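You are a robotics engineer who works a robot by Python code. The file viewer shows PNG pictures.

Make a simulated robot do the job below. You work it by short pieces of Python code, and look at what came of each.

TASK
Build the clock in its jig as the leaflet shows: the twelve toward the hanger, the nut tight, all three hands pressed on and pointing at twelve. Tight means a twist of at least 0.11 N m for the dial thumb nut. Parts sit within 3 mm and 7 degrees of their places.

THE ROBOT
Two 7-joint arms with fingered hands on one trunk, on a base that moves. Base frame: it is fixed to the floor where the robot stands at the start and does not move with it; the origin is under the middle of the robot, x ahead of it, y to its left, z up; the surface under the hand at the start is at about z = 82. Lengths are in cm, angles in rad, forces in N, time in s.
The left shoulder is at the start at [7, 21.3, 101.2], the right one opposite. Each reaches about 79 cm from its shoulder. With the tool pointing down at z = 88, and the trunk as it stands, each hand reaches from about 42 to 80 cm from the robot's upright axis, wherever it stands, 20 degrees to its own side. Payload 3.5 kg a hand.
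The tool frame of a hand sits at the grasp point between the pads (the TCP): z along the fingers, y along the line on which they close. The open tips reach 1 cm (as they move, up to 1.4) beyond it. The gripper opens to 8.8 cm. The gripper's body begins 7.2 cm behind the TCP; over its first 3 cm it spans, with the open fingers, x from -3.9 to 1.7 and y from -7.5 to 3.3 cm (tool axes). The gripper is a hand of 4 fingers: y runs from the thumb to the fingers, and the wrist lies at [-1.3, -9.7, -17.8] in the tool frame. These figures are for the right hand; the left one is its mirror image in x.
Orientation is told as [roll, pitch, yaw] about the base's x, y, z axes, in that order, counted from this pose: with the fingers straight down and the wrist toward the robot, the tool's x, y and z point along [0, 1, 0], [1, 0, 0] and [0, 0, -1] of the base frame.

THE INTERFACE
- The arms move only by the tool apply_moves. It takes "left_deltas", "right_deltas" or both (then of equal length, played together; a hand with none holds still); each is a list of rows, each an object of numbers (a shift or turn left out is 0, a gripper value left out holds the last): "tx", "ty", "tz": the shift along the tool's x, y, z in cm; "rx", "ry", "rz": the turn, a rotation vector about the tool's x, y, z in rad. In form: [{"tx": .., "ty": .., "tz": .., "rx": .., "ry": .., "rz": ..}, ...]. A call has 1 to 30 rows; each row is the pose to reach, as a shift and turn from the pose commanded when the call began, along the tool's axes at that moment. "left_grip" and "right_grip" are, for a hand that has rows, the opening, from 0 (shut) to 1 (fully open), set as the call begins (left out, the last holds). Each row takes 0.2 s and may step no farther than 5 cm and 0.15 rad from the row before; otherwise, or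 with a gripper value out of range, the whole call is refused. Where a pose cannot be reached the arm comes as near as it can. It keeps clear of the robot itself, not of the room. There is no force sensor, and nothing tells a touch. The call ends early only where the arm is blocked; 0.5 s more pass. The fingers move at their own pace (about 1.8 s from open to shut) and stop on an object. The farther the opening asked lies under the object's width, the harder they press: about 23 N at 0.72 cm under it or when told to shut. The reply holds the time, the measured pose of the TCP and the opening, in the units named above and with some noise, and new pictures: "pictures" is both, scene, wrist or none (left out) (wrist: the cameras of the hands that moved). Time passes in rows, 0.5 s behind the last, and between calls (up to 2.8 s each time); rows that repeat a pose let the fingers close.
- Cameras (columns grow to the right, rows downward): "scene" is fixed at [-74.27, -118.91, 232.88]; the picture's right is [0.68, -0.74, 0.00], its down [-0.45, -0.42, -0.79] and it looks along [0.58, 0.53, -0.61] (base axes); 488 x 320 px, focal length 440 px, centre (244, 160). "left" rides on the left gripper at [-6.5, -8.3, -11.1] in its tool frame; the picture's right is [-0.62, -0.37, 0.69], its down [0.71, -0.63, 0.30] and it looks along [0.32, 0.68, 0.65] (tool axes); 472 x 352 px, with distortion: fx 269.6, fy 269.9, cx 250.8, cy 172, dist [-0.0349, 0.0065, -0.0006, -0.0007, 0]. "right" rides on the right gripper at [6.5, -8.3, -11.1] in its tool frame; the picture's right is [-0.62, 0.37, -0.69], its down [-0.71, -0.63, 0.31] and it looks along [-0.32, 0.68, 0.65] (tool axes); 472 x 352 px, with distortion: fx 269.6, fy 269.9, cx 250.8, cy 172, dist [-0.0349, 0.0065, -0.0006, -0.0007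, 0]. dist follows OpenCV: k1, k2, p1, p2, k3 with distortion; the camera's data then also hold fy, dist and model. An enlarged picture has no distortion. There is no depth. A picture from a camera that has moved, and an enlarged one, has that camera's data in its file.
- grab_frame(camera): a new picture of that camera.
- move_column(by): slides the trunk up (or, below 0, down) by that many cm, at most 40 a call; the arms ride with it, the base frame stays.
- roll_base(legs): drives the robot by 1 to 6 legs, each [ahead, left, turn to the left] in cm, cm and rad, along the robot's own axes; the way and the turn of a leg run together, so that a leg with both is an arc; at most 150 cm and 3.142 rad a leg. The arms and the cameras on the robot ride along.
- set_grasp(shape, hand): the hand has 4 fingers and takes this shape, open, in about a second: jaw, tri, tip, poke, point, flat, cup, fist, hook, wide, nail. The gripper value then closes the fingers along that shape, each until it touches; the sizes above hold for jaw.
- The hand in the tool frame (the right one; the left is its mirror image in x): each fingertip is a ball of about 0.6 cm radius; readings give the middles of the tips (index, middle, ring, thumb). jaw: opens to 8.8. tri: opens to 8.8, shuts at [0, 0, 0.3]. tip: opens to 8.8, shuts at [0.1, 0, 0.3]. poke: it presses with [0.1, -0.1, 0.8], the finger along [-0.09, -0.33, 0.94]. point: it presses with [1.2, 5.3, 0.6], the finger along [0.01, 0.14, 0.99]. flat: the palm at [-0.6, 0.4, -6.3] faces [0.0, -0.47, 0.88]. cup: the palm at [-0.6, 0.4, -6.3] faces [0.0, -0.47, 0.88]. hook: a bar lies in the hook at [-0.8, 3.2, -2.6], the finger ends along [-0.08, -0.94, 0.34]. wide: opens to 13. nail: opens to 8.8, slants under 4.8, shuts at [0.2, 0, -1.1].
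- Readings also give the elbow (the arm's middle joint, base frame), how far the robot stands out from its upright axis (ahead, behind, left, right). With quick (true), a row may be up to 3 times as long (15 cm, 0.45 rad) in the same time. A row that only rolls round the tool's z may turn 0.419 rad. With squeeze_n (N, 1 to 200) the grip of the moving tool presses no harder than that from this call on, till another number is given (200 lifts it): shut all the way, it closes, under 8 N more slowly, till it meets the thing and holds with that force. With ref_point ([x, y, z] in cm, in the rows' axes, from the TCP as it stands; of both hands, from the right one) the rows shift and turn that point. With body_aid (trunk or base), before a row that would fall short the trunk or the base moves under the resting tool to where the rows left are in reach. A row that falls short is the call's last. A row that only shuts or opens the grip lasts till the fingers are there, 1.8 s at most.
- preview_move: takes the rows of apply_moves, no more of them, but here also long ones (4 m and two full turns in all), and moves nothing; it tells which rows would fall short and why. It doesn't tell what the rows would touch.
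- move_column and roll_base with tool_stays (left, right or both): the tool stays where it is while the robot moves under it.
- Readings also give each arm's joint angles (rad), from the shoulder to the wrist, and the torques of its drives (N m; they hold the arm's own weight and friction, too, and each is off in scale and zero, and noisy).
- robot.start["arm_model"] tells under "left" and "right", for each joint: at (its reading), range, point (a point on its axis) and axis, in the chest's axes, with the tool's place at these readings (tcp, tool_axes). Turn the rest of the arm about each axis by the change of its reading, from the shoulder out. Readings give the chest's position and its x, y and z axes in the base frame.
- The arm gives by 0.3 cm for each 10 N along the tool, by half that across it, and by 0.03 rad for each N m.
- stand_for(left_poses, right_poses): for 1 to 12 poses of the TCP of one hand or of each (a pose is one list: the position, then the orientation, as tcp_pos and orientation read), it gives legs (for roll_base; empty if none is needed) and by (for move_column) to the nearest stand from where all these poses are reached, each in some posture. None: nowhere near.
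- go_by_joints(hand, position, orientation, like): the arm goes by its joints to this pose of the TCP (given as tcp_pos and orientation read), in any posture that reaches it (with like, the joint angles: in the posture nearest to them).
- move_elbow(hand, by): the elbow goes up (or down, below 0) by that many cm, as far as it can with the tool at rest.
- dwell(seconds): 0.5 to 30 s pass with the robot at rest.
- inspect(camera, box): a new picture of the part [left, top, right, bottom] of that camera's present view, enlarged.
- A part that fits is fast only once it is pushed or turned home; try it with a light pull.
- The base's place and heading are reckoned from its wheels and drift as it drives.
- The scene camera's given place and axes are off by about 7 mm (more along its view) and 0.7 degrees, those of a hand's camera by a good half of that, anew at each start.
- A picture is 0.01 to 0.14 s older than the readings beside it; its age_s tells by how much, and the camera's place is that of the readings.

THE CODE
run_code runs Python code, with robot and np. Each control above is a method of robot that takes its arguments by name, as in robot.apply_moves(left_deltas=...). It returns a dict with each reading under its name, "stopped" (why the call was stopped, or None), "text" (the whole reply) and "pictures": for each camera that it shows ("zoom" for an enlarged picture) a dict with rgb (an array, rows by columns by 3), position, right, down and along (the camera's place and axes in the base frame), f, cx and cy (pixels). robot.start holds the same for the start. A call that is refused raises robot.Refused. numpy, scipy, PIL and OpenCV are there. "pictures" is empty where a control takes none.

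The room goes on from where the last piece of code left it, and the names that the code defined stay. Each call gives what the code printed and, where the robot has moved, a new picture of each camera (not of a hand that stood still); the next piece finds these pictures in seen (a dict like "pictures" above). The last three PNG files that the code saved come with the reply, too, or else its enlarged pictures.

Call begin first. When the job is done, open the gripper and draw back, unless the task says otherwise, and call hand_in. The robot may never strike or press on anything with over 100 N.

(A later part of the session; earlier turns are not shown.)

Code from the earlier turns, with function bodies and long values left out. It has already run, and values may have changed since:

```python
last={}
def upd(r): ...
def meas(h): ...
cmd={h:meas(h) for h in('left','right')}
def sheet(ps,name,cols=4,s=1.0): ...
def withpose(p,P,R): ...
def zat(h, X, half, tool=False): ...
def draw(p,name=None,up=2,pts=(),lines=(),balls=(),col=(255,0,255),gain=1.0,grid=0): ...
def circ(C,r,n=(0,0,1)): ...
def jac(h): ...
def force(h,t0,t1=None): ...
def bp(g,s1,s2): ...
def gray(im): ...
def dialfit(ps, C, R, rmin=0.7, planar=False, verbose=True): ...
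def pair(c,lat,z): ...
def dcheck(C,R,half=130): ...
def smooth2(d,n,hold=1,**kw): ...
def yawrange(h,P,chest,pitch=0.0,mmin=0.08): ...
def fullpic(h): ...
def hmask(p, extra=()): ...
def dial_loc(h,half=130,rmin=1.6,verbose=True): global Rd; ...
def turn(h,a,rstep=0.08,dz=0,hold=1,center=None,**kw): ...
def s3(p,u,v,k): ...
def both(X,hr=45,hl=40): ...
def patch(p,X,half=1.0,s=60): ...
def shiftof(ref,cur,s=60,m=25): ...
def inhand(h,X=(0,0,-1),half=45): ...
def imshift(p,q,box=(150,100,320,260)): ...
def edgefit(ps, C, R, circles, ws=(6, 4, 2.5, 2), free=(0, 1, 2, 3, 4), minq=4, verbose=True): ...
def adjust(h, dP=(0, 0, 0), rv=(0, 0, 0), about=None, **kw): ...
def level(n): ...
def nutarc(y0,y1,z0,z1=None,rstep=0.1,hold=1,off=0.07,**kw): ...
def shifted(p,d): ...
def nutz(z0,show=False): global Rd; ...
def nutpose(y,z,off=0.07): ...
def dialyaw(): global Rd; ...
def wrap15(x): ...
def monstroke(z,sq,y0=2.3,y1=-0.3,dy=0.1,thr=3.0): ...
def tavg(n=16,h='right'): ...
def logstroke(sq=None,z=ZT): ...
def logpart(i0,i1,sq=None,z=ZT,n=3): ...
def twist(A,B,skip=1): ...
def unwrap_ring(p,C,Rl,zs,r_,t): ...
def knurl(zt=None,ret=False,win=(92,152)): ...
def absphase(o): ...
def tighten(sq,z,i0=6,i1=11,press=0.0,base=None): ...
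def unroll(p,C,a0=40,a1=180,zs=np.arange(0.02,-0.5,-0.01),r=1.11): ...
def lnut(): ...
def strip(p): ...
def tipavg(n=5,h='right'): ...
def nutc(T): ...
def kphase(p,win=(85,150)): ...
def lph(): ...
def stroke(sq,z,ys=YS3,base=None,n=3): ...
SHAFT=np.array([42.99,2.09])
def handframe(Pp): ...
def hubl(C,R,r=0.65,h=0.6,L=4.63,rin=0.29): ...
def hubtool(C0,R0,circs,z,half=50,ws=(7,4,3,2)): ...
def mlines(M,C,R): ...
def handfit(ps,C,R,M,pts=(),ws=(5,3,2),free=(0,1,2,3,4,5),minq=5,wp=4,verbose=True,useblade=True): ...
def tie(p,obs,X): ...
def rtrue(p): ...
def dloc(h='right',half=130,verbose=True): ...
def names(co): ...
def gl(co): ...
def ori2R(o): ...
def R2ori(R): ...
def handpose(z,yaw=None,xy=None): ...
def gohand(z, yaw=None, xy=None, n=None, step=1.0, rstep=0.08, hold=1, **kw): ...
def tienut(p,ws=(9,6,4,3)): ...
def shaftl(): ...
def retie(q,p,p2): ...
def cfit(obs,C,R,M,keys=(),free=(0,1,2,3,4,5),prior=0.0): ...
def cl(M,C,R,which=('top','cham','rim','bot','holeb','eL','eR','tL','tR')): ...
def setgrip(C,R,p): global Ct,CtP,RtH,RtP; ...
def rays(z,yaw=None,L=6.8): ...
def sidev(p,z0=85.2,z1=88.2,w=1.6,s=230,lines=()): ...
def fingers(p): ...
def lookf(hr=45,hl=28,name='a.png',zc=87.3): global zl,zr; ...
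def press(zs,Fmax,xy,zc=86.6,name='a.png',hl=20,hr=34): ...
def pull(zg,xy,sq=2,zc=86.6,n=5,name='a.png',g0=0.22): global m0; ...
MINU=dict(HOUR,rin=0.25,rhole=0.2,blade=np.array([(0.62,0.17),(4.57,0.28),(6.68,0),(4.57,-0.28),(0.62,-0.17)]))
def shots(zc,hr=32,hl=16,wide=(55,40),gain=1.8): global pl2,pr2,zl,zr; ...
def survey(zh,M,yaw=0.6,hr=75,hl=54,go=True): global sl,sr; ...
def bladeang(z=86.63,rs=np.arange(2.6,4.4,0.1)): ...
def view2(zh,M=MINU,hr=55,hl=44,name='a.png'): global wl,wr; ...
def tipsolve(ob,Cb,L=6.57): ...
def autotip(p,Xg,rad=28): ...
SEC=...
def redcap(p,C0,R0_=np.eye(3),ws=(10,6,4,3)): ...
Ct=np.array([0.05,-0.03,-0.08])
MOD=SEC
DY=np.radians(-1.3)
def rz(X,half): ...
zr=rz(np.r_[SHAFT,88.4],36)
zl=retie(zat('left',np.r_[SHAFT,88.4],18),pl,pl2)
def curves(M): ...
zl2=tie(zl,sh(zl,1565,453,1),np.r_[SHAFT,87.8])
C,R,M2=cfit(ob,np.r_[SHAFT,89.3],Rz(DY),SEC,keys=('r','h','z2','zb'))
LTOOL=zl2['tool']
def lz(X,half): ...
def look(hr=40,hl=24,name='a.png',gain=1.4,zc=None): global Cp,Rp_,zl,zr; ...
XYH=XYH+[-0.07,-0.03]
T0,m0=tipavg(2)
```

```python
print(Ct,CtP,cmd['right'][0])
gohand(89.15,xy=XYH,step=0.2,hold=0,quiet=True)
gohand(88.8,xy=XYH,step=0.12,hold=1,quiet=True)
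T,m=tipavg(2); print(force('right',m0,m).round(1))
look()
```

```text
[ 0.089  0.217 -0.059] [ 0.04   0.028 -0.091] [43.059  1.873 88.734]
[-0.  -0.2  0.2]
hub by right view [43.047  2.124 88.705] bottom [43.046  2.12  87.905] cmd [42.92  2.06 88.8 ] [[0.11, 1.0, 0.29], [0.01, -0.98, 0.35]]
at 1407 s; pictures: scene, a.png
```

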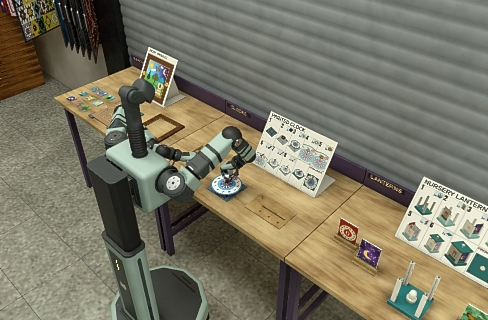

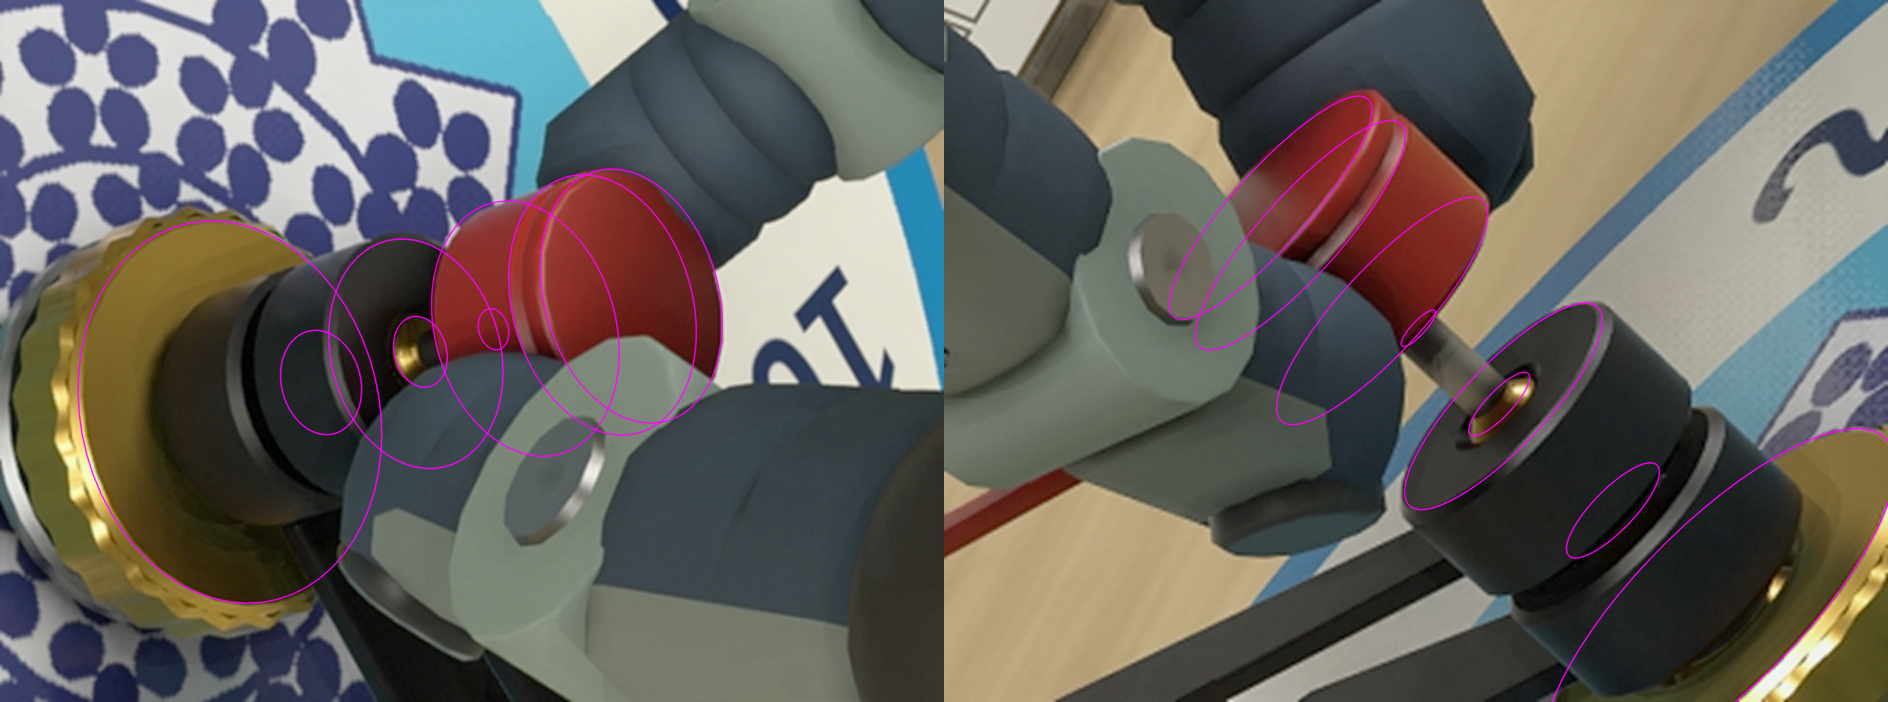

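```python
XYH=np.array([42.86,2.03])
gohand(89.25,xy=XYH,step=0.2,hold=0,quiet=True)
gohand(88.85,xy=XYH,step=0.12,hold=1,quiet=True)
T,m=tipavg(2); print(force('right',m0,m).round(1))
look()
```

```text
[-0.  -0.1  0.1]
hub by right view [42.96   2.095 88.8  ] bottom [42.959  2.091 88.   ] cmd [42.86  2.03 88.85] [[0.12, 1.01, 0.5], [-0.04, -1.05, 0.11]]
at 1410 s; pictures: scene, a.png
```

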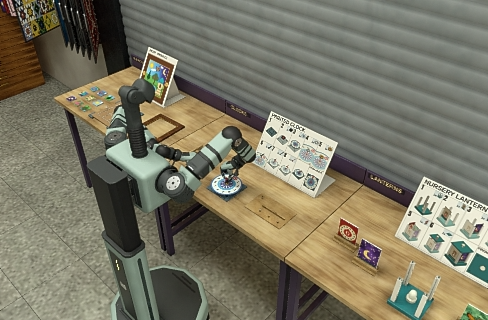

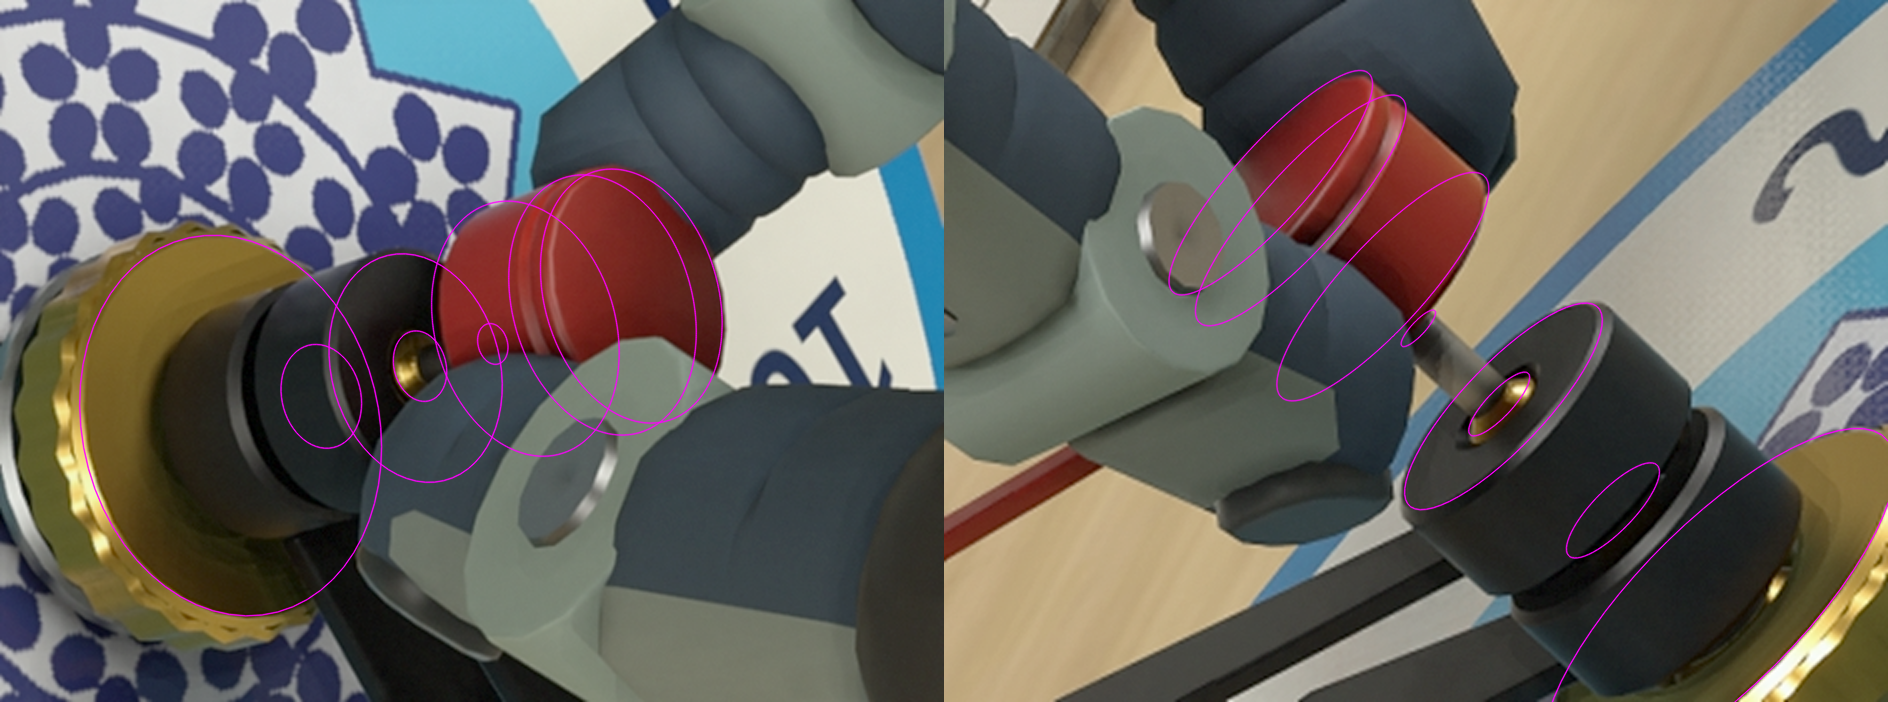

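```python
T,m=tipavg(3); print(T.round(2), last['right_opening'])
print(SEC.keys() if hasattr(SEC,'keys') else SEC)
```

```text
[[ 0.12  1.01  0.5 ]
 [-0.68 -0.32 -4.47]
 [-2.1  -0.55 -5.15]
 [ 0.07 -1.01  0.21]] 0.68
dict_keys(['r', 'ch', 'rhole', 'h', 'zb', 'blade', 'rin', 'z2', 'L'])
at 1412 s; pictures: scene
```

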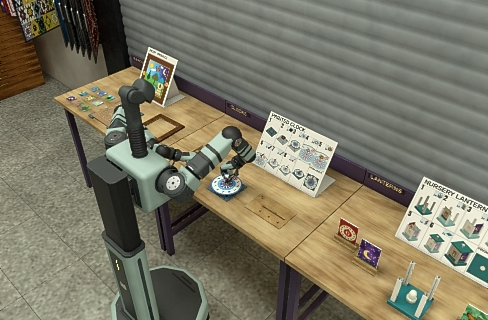

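```python
print(SEC)
look(hr=26,hl=16,zc=88.2,gain=1.6)
print(last['right_fingertips'],last['right_opening'])
```

```text
{'r': 0.65, 'ch': 0.02, 'rhole': 0.12, 'h': 0.775, 'zb': -0.67, 'blade': array([[ 0.64,  0.06],
       [ 5.  ,  0.11],
       [ 6.9 ,  0.  ],
       [ 5.  , -0.11],
       [ 0.64, -0.06]]), 'rin': 0.1, 'z2': 0.2, 'L': 6.97}
hub by right view [42.96   2.094 88.799] bottom [42.96   2.09  87.999] cmd [42.86  2.03 88.85] [[0.12, 1.01, 0.5], [0.13, -0.99, 0.26]]
[[0.12, 1.01, 0.5], [-0.68, -0.32, -4.47], [-2.1, -0.55, -5.15], [0.13, -0.99, 0.26]] 0.68
at 1412 s; pictures: a.png
```

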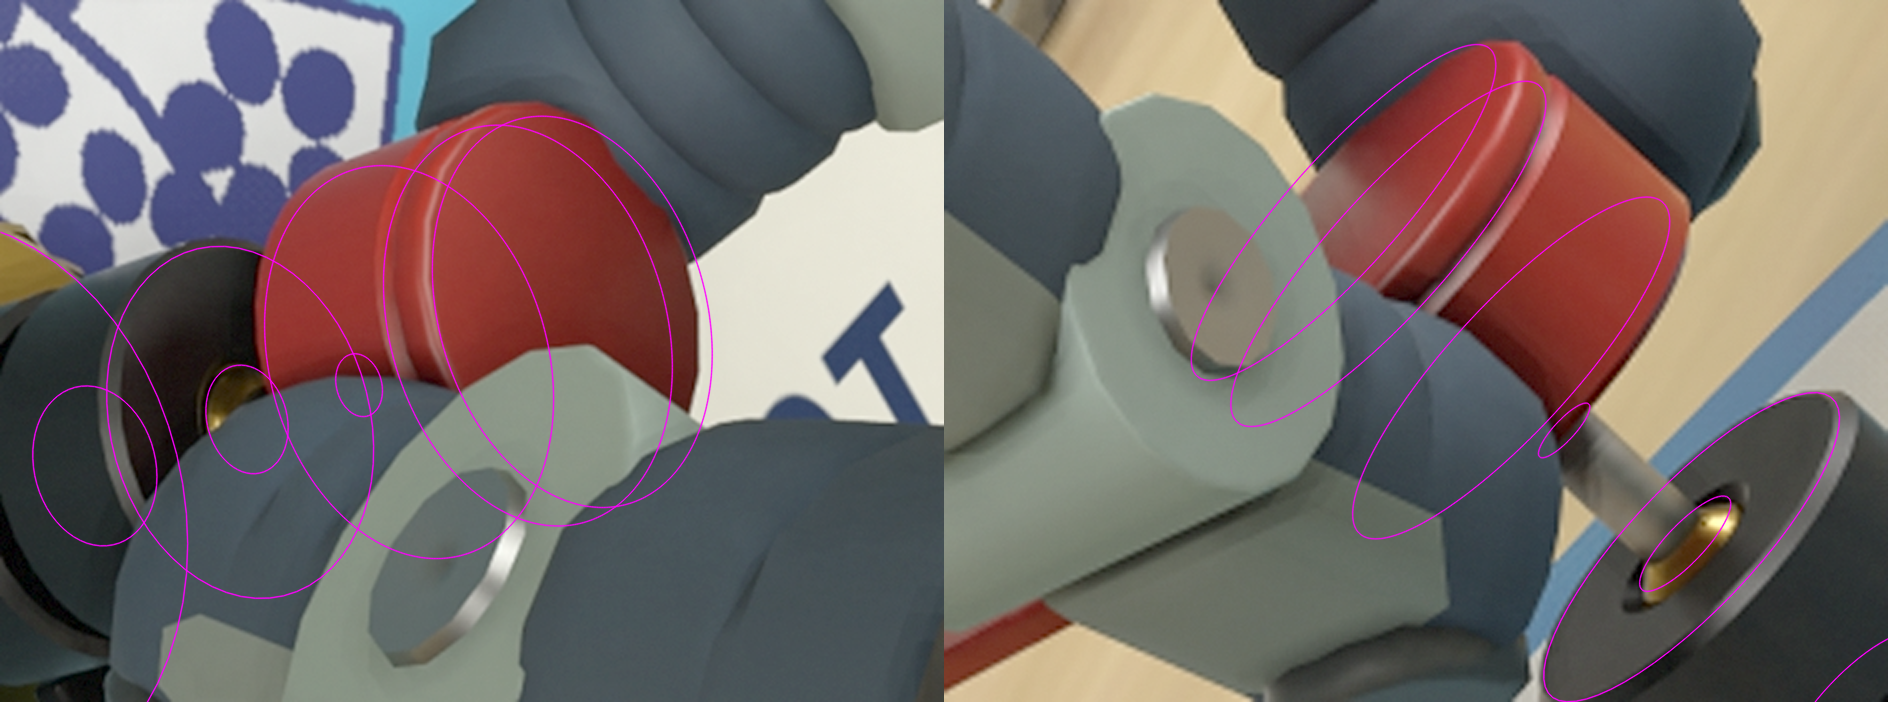

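```python
for i in range(6):
    upd(robot.dwell(seconds=0.5)); print([last['right_fingertips'][j] for j in (0,3)],last['right_opening'])
look(hr=26,hl=16,zc=88.2,gain=1.6)
P_,eu,q=dloc(); wr=zat('right',np.r_[SHAFT+[3.2,0],88.2],100); wr=shifted(wr,P_-wr['tool'][0]); wl=lz(np.r_[SHAFT+[3.2,0],88.2],60)
sheet([draw(p,up=2,gain=1.4,lines=cl(SEC,Cp,Rp_,('top','eL','eR','tL','tR'))) for p in(wr,wl)],'b.png',cols=2)
```

```text
[[0.12, 1.01, 0.5], [0.13, -0.99, 0.26]] 0.68
[[0.12, 1.01, 0.5], [0.01, -0.97, 0.28]] 0.61
[[0.12, 1.01, 0.5], [0.01, -0.97, 0.28]] 0.6
[[0.12, 1.01, 0.5], [0.01, -0.97, 0.28]] 0.6
[[0.12, 1.01, 0.5], [-0.03, -1.04, 0.23]] 0.78
[[0.12, 1.01, 0.5], [-0.03, -1.04, 0.23]] 0.78
hub by right view [42.96   2.093 88.799] bottom [42.959  2.09  87.999] cmd [42.86  2.03 88.85] [[0.12, 1.01, 0.5], [-0.03, -1.04, 0.23]]
true [43.006  2.079 88.708] true-read [ 0.064 -0.052  0.073] true-cmd [ 0.007  0.236 -0.076] dial rpy [-0.28  0.12 -2.73] corr 0.96
at 1415 s; pictures: scene, a.png, b.png
```

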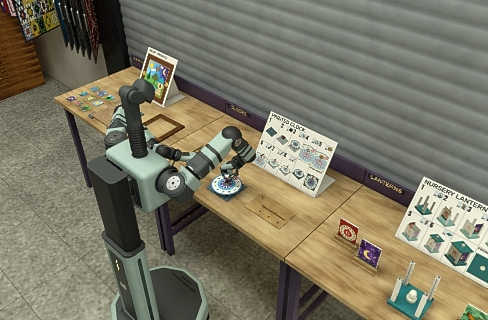

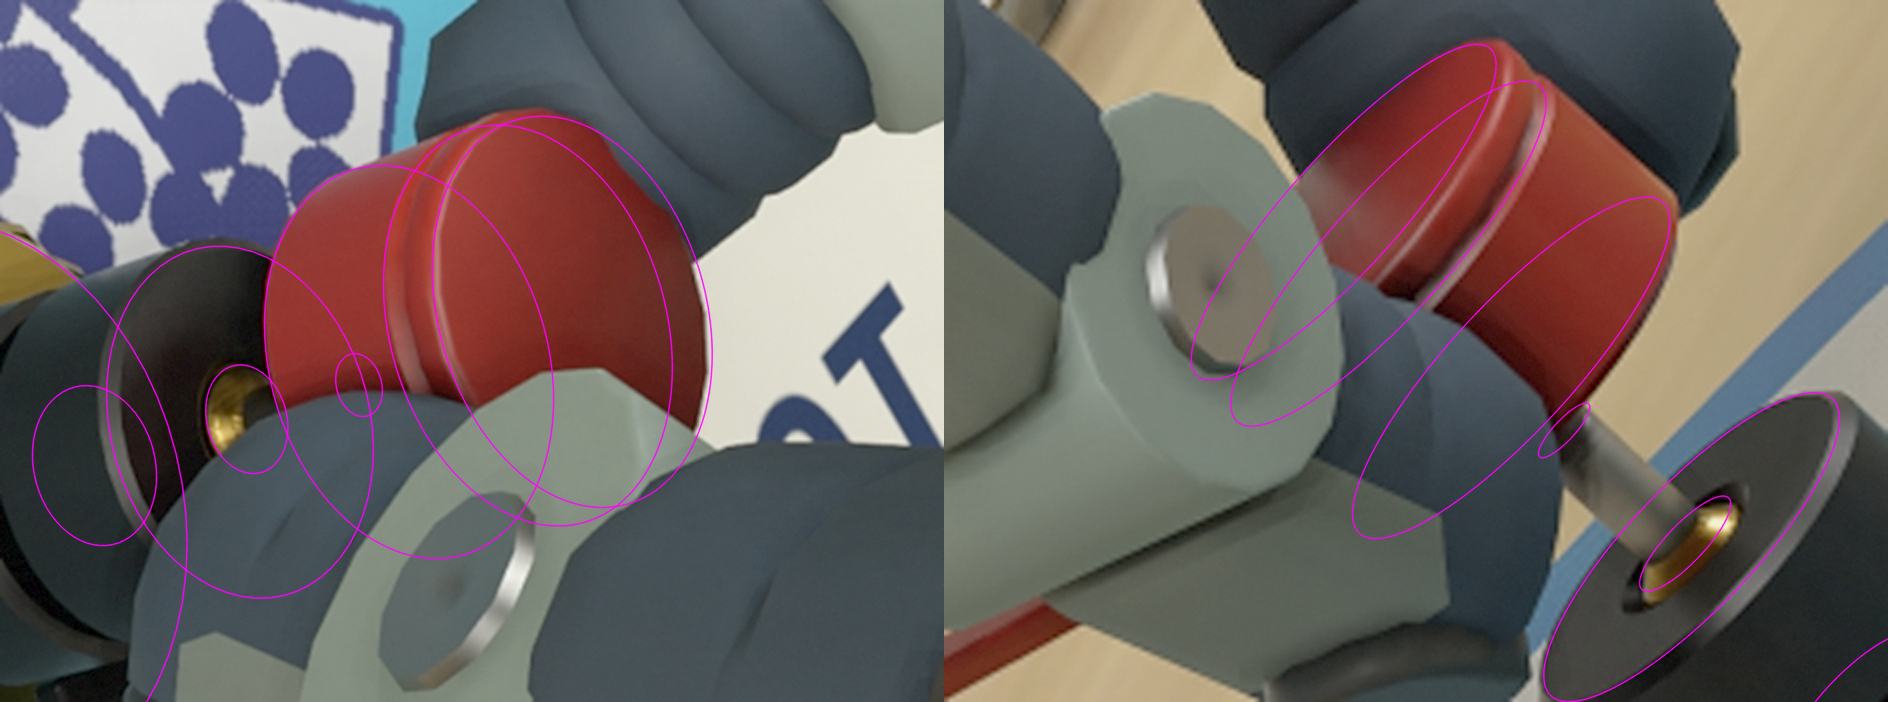

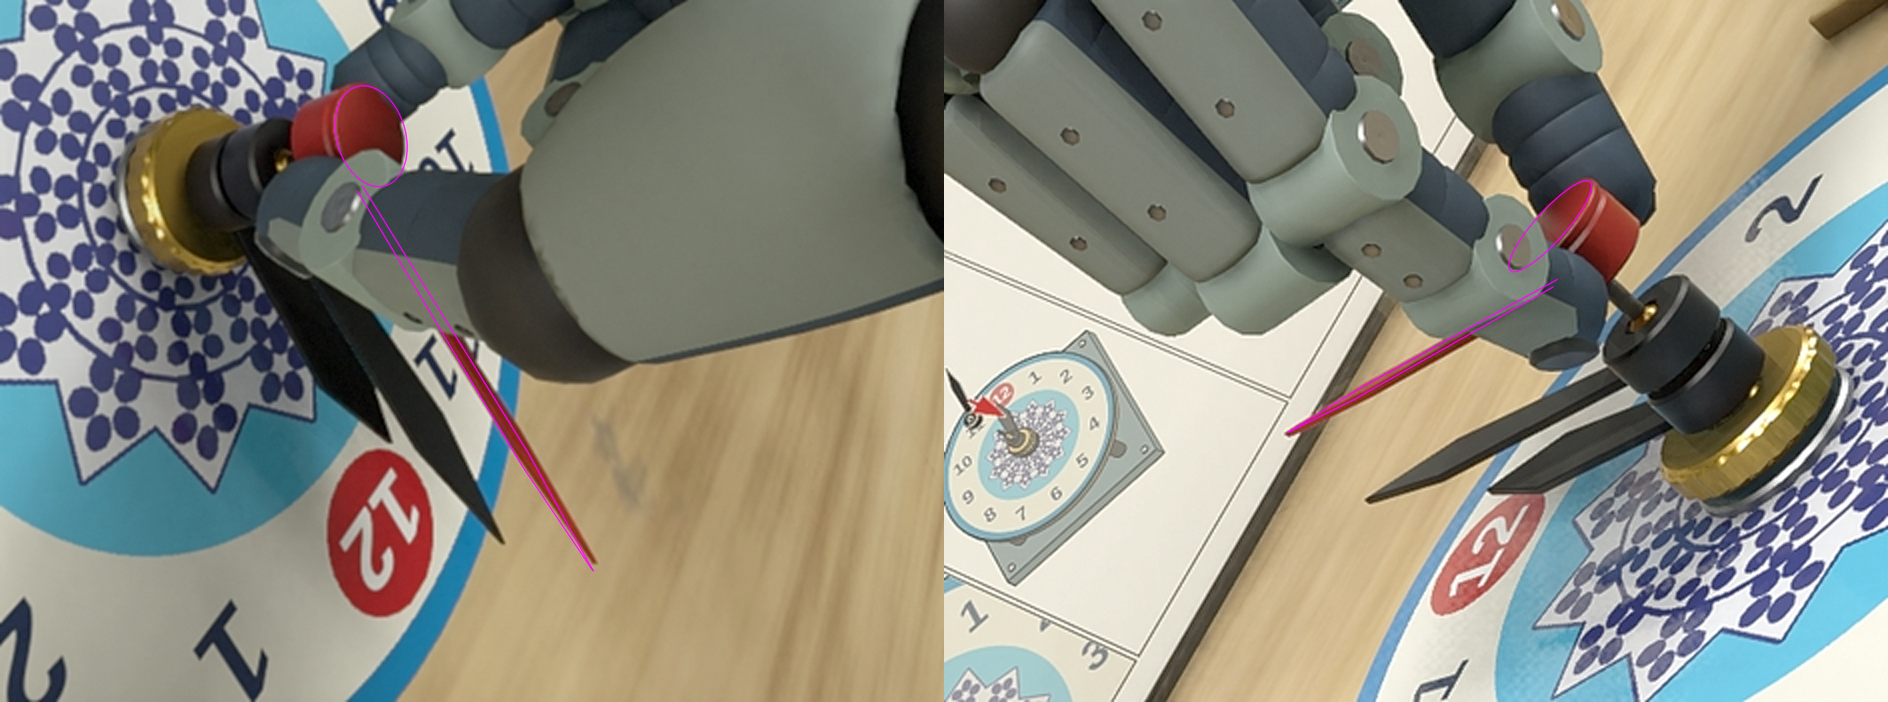

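```python
XYH=np.array([42.875,2.03])
for z in (88.72,88.6,88.5):
    gohand(z,xy=XYH,step=0.15,hold=0,quiet=True,tol=1.2); T,m=tipavg(1); F=force('right',m0,m); print(z,meas('right')[0],F.round(1),T[[0,3]].round(2).tolist())
    if abs(F[2])>1.5: break
look(hr=30,hl=18,zc=87.9,gain=1.6)
```

```text
88.72 [42.85  2.06 88.53] [ 0.1 -0.2  0.1] [[0.12, 1.01, 0.5], [-0.03, -1.04, 0.23]]
88.6 [43.    1.99 88.49] [-0.1 -0.5 -0.4] [[0.12, 1.01, 0.5], [-0.03, -1.04, 0.23]]
88.5 [42.85  1.91 88.47] [ 0.2 -0.4 -2.1] [[0.12, 1.01, 0.5], [-0.03, -1.04, 0.23]]
hub by right view [42.912  1.996 88.541] bottom [42.912  1.992 87.741] cmd [42.875  2.03  88.5  ] [[0.12, 1.01, 0.5], [-0.03, -1.04, 0.23]]
at 1418 s; pictures: scene, a.png
```

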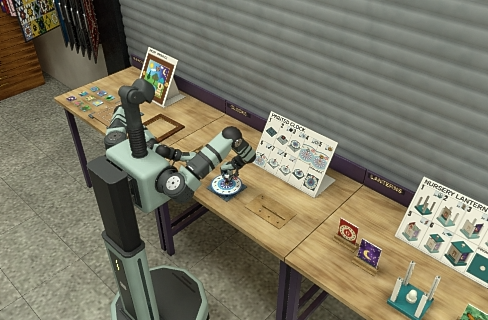

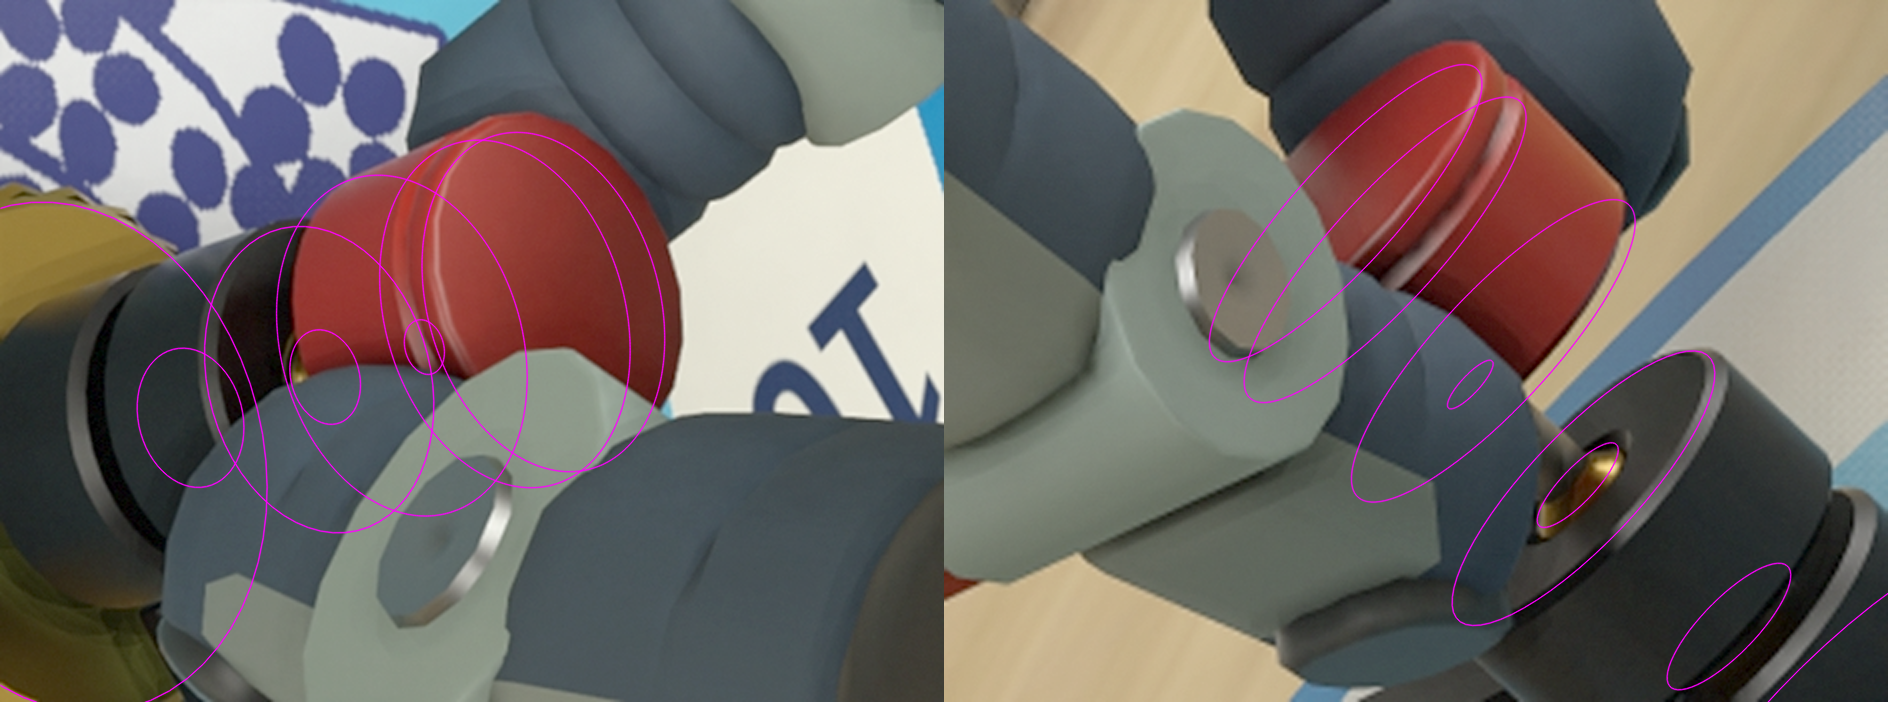

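```python
XYH=np.array([42.90,2.08])
gohand(88.75,xy=XYH,step=0.15,hold=1,quiet=True,tol=1.2); T,m=tipavg(1); print(meas('right')[0],force('right',m0,m).round(1),T[[0,3]].round(2).tolist())
look(hr=26,hl=16,zc=88.2,gain=1.6)
P_,eu,q=dloc(); wr=zat('right',np.r_[SHAFT+[3.2,0],88.2],100); wr=shifted(wr,P_-wr['tool'][0]); wl=lz(np.r_[SHAFT+[3.2,0],88.2],60)
sheet([draw(p,up=2,gain=1.4,lines=cl(SEC,Cp,Rp_,('top','eL','eR','tL','tR'))) for p in(wr,wl)],'b.png',cols=2)
```

```text
[43.01  1.88 88.47] [ 0.  -0.1  0.1] [[0.12, 1.01, 0.5], [-0.03, -1.04, 0.23]]
hub by right view [42.931  2.013 88.681] bottom [42.93   2.008 87.881] cmd [42.9   2.08 88.75] [[0.12, 1.01, 0.5], [-0.03, -1.04, 0.23]]
true [42.977  1.998 88.591] true-read [0.007 0.042 0.11 ] true-cmd [-0.062  0.105 -0.094] dial rpy [-0.32  0.17 -2.66] corr 0.96
at 1420 s; pictures: scene, a.png, b.png
```

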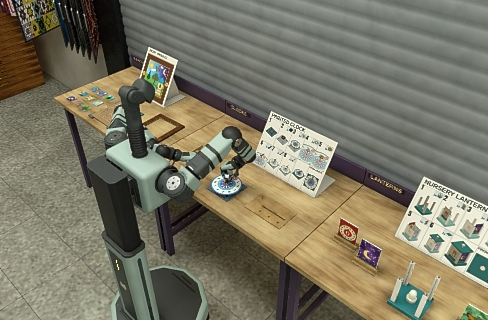

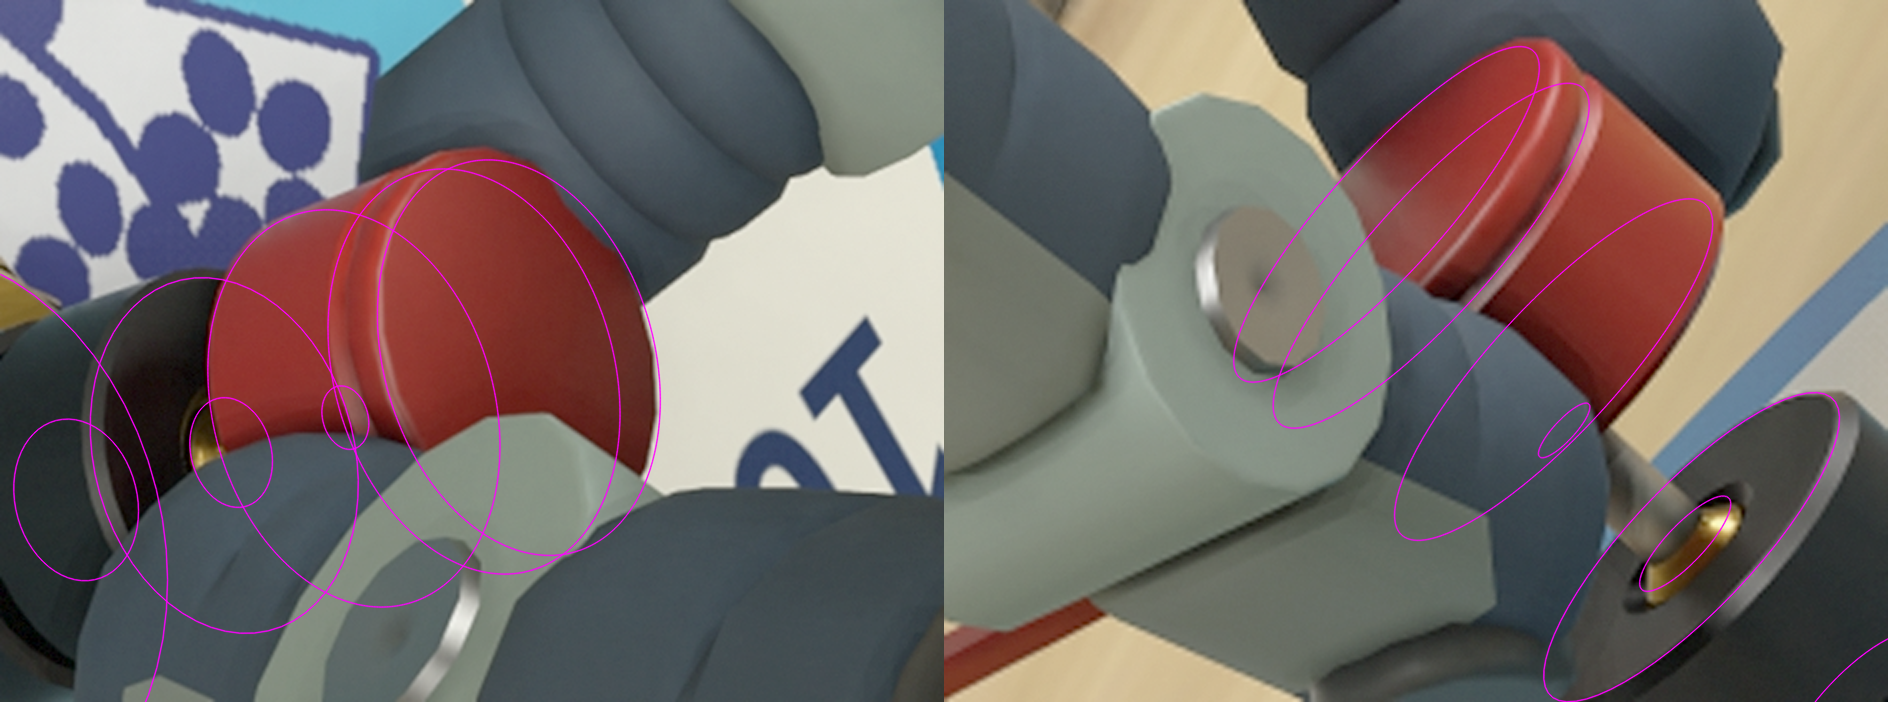

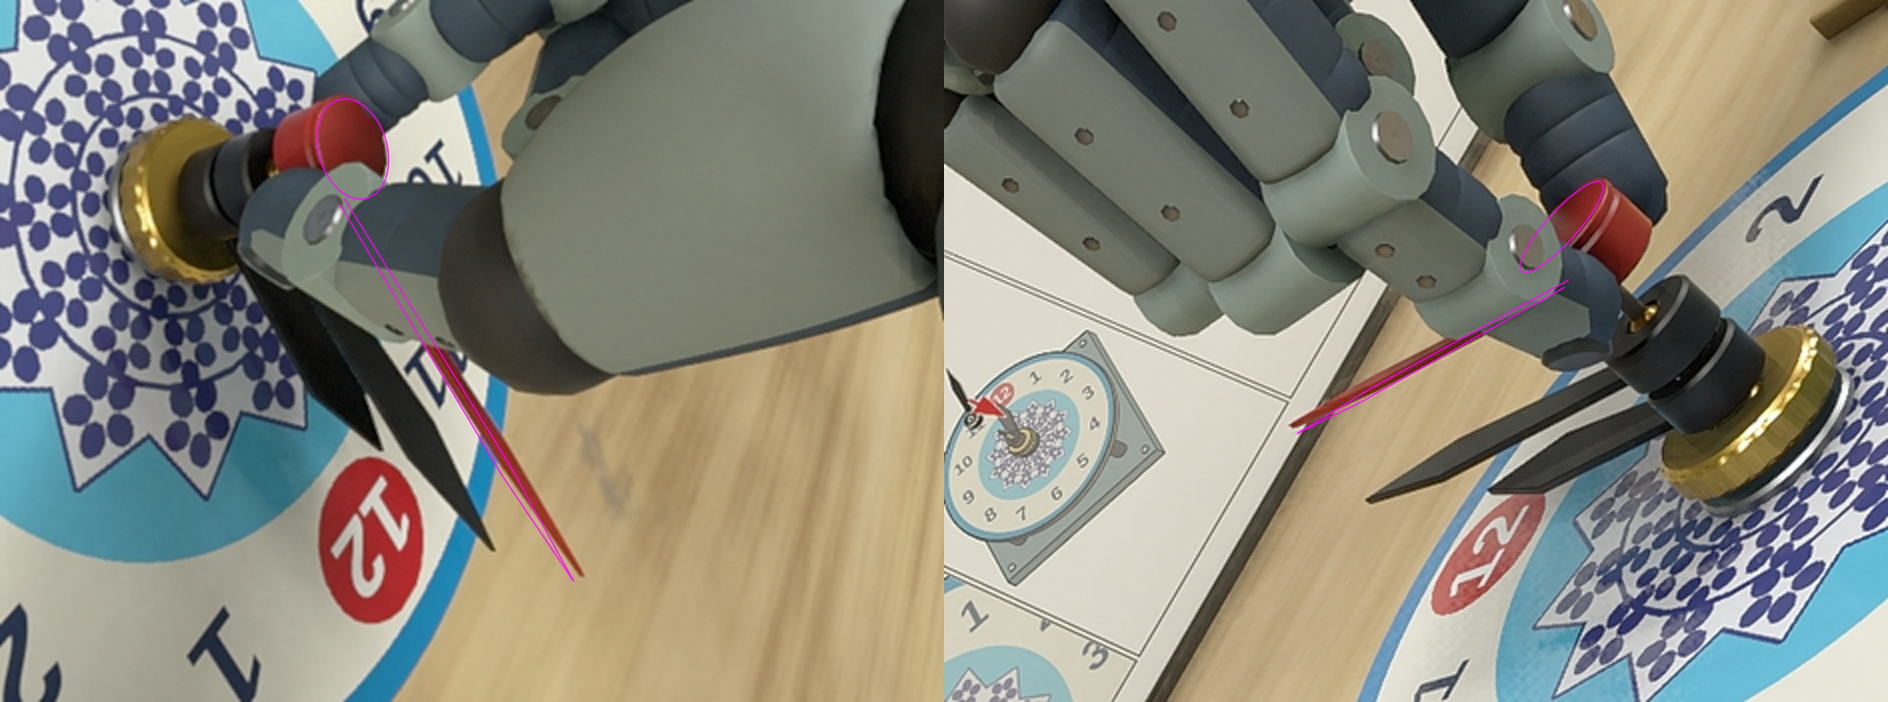

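```python
obs=[(zr,0,'rim',[(490,148),(530,160),(635,270),(650,320),(656,390),(647,470)]),
(zr,0,'top',[(400,205),(383,260),(382,320),(400,400)]),
(zr,0,'bot',[(250,228),(222,280),(209,350),(213,410),(222,448)]),
(zl,1,'rim',[(1345,175),(1420,100),(1480,58),(1530,38)]),
(zl,1,'top',[(1558,70),(1545,115),(1505,185),(1430,270)]),
(zl,1,'bot',[(1722,225),(1710,280),(1670,350),(1603,425)]),
(wr,0,'tip',[(583,576)]),(wl,1,'tip',[(1291,427)])]
C2,R2,M2=cfit(obs,Cp,Rp_,SEC,keys=('h','r'))
print('bottom',C2-0.8*R2[:,2])
# where the pin and minute hub are in the same pictures
obs2=[(zr,0,'top',[(215,270),(150,285),(105,335),(90,400),(98,480),(120,540)]),(zl,1,'top',[(1835,410),(1830,470),(1790,550),(1720,620)]),(zl,1,'rim',[(1680,440),(1740,408),(1810,392)])]
try: cfit(obs2,np.r_[SHAFT,87.2],np.eye(3),MINU,free=(0,1,2))
except Exception as e: print(e)
sheet([draw(p,up=2,gain=1.6,lines=cl(M2,C2,R2,('top','rim2','bot'))) for p in(zr,zl)],'a.png',cols=2)
```

```text
hub [42.897  2.049 88.68 ] normal [-0.021  0.049  0.999] tilt 3.1 dir -1.3 rms 2.24 {'h': np.float64(0.78), 'r': np.float64(0.653)} sd [0.    0.006 0.004 0.007 0.003 0.004 0.008 0.005]
bottom [42.914  2.01  87.881]
hub [42.966  2.099 87.187] normal [0. 0. 1.] tilt 0.0 dir 0.0 rms 4.77 {} sd [0.005 0.006 0.006]
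at 1420 s; pictures: a.png
```

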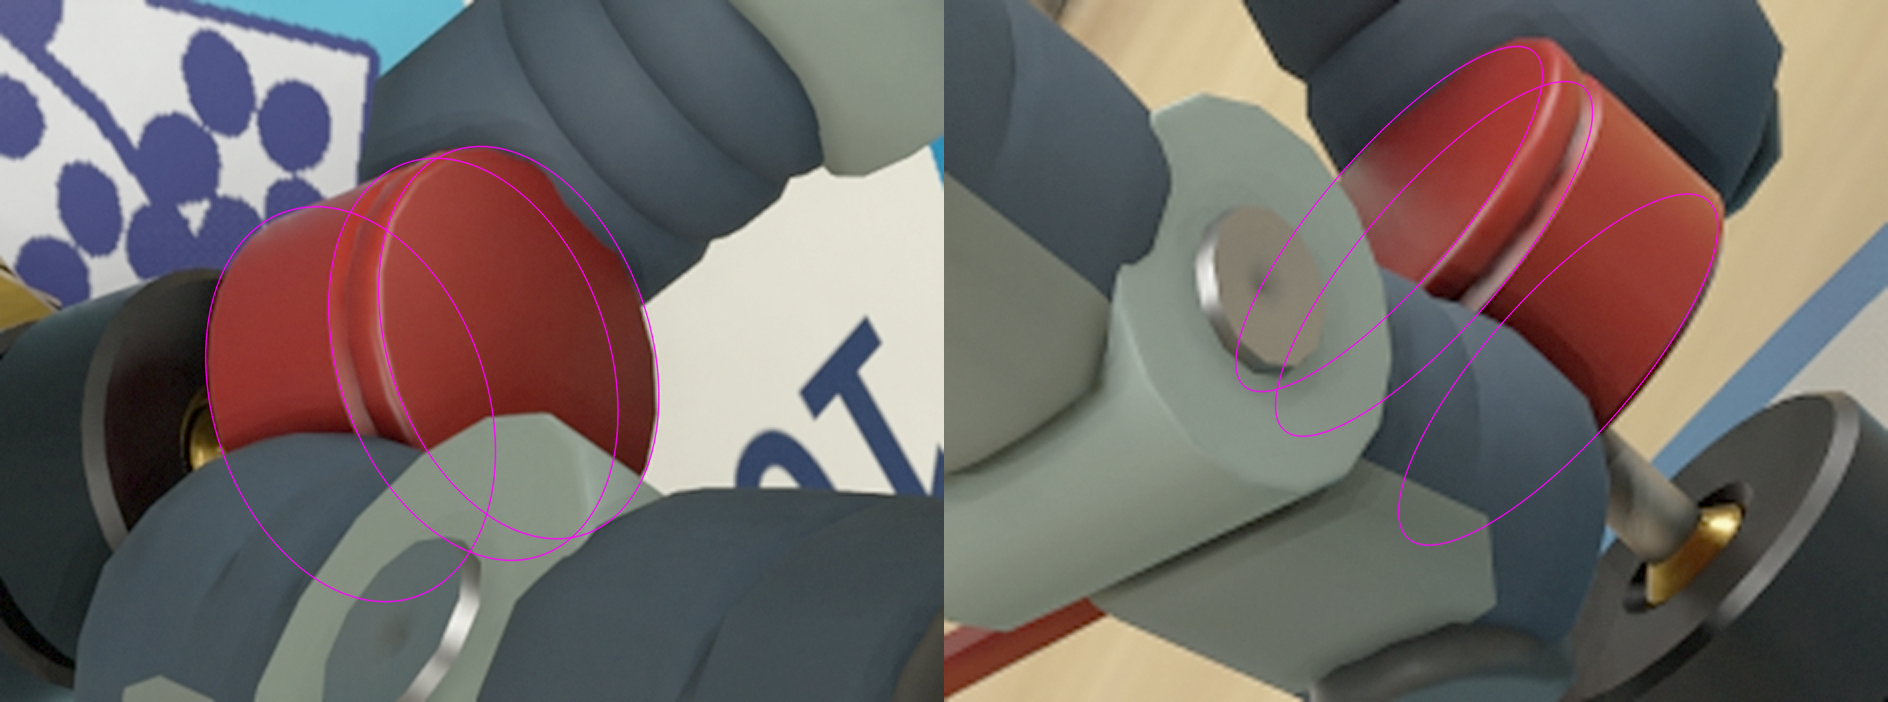

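```python
setgrip(C2,R2,zr); PIN=np.array([42.975,2.095]); XYH=PIN.copy()
gohand(88.76,xy=XYH,step=0.1,rstep=0.02,hold=1,quiet=True,tol=1.2); T,m=tipavg(1); print(meas('right')[0],force('right',m0,m).round(1),T[[0,3]].round(2).tolist())
look(hr=26,hl=16,zc=88.0,gain=1.6)
```

```text
in tool [ 0.064  0.072 -0.088] in cmd [0.1   0.186 0.01 ]
[43.13  1.98 88.69] [-0.1  0.5 -0.2] [[0.12, 1.01, 0.5], [-0.03, -1.04, 0.23]]
hub by right view [43.023  2.151 88.767] bottom [43.025  2.149 87.967] cmd [42.975  2.095 88.76 ] [[0.12, 1.01, 0.5], [-0.03, -1.04, 0.23]]
at 1421 s; pictures: scene, a.png
```

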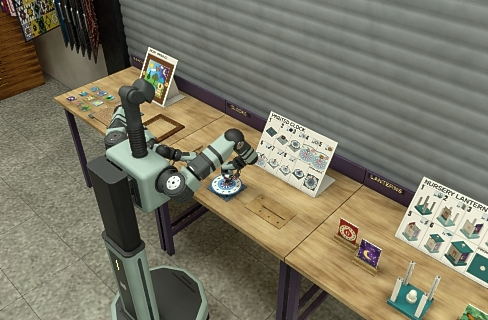

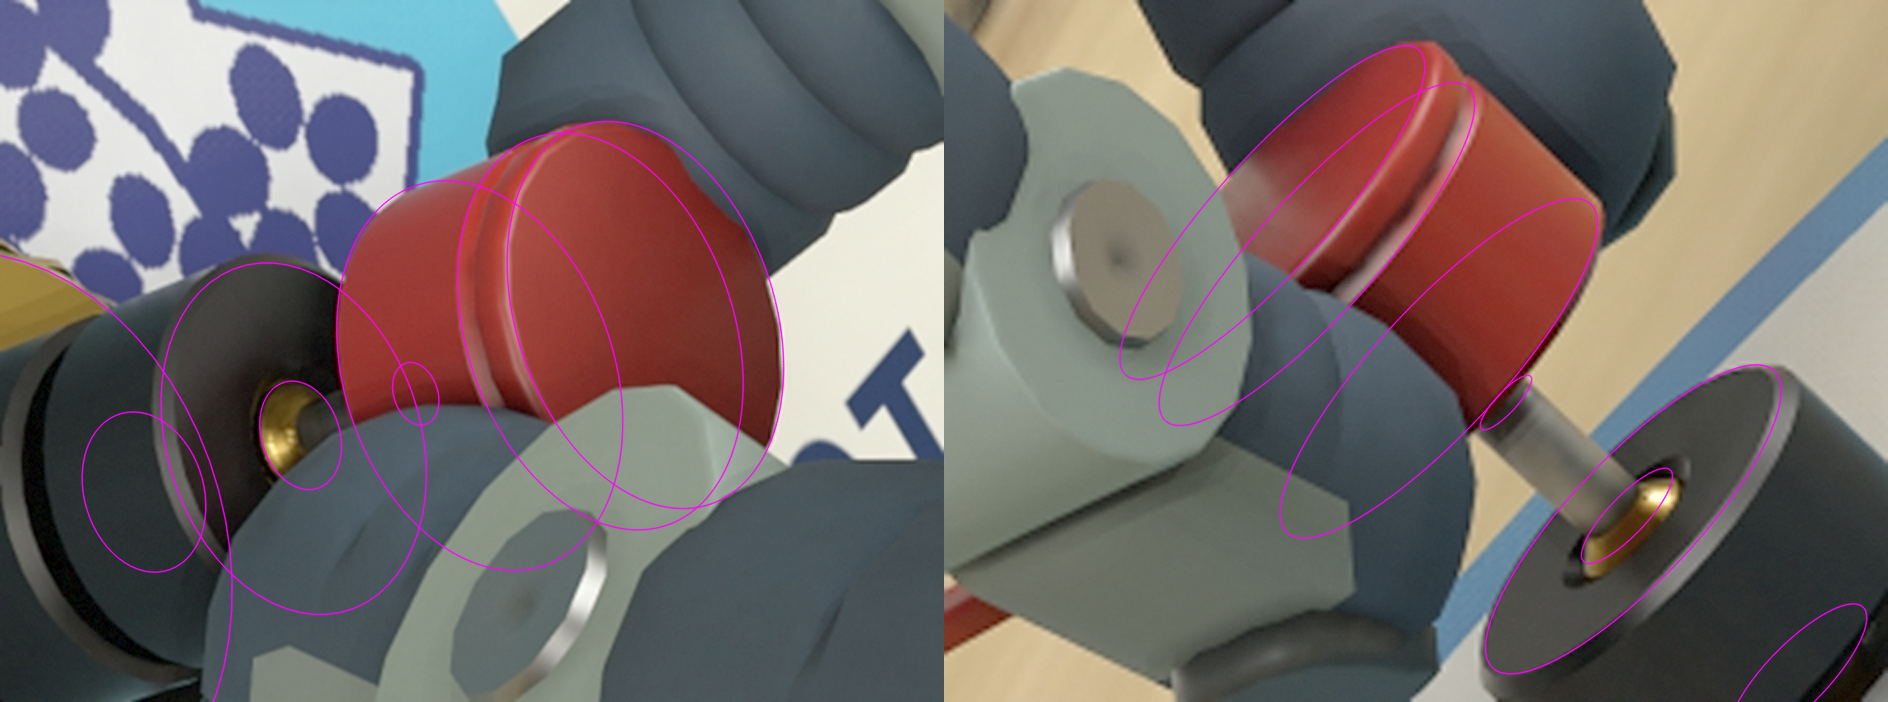

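```python
def capnow():
    P_,eu,q=dloc(verbose=False); Rt=q['tool'][1]; C=P_+Rt@CtP; R=Rt@RtP; return C-0.8*R[:,2]
T,m0=tipavg(2)
XYH=PIN+[-0.01,-0.01]
for z in (88.71,88.66,88.61):
    gohand(z,xy=XYH,step=0.15,hold=0,quiet=True,tol=1.2); T,m=tipavg(1); F=force('right',m0,m); B=capnow(); print(z,'bottom',B.round(3),'off',(B[:2]-PIN).round(3),F.round(1),T[[0,3]].round(2).tolist())
    if abs(F[2])>1.0 or B[2]<87.88: break
look(hr=26,hl=16,zc=88.0,gain=1.6)
```

```text
88.71 bottom [42.986  2.212 87.897] off [0.011 0.117] [-0.1 -0.2  0.1] [[0.12, 1.01, 0.5], [-0.03, -1.04, 0.23]]
88.66 bottom [43.023  2.192 87.832] off [0.048 0.097] [ 0.  -0.3  0.3] [[0.12, 1.01, 0.5], [-0.03, -1.04, 0.23]]
hub by right view [43.019  2.193 88.632] bottom [43.023  2.192 87.832] cmd [42.965  2.085 88.66 ] [[0.12, 1.01, 0.5], [-0.03, -1.04, 0.23]]
at 1424 s; pictures: scene, a.png
```

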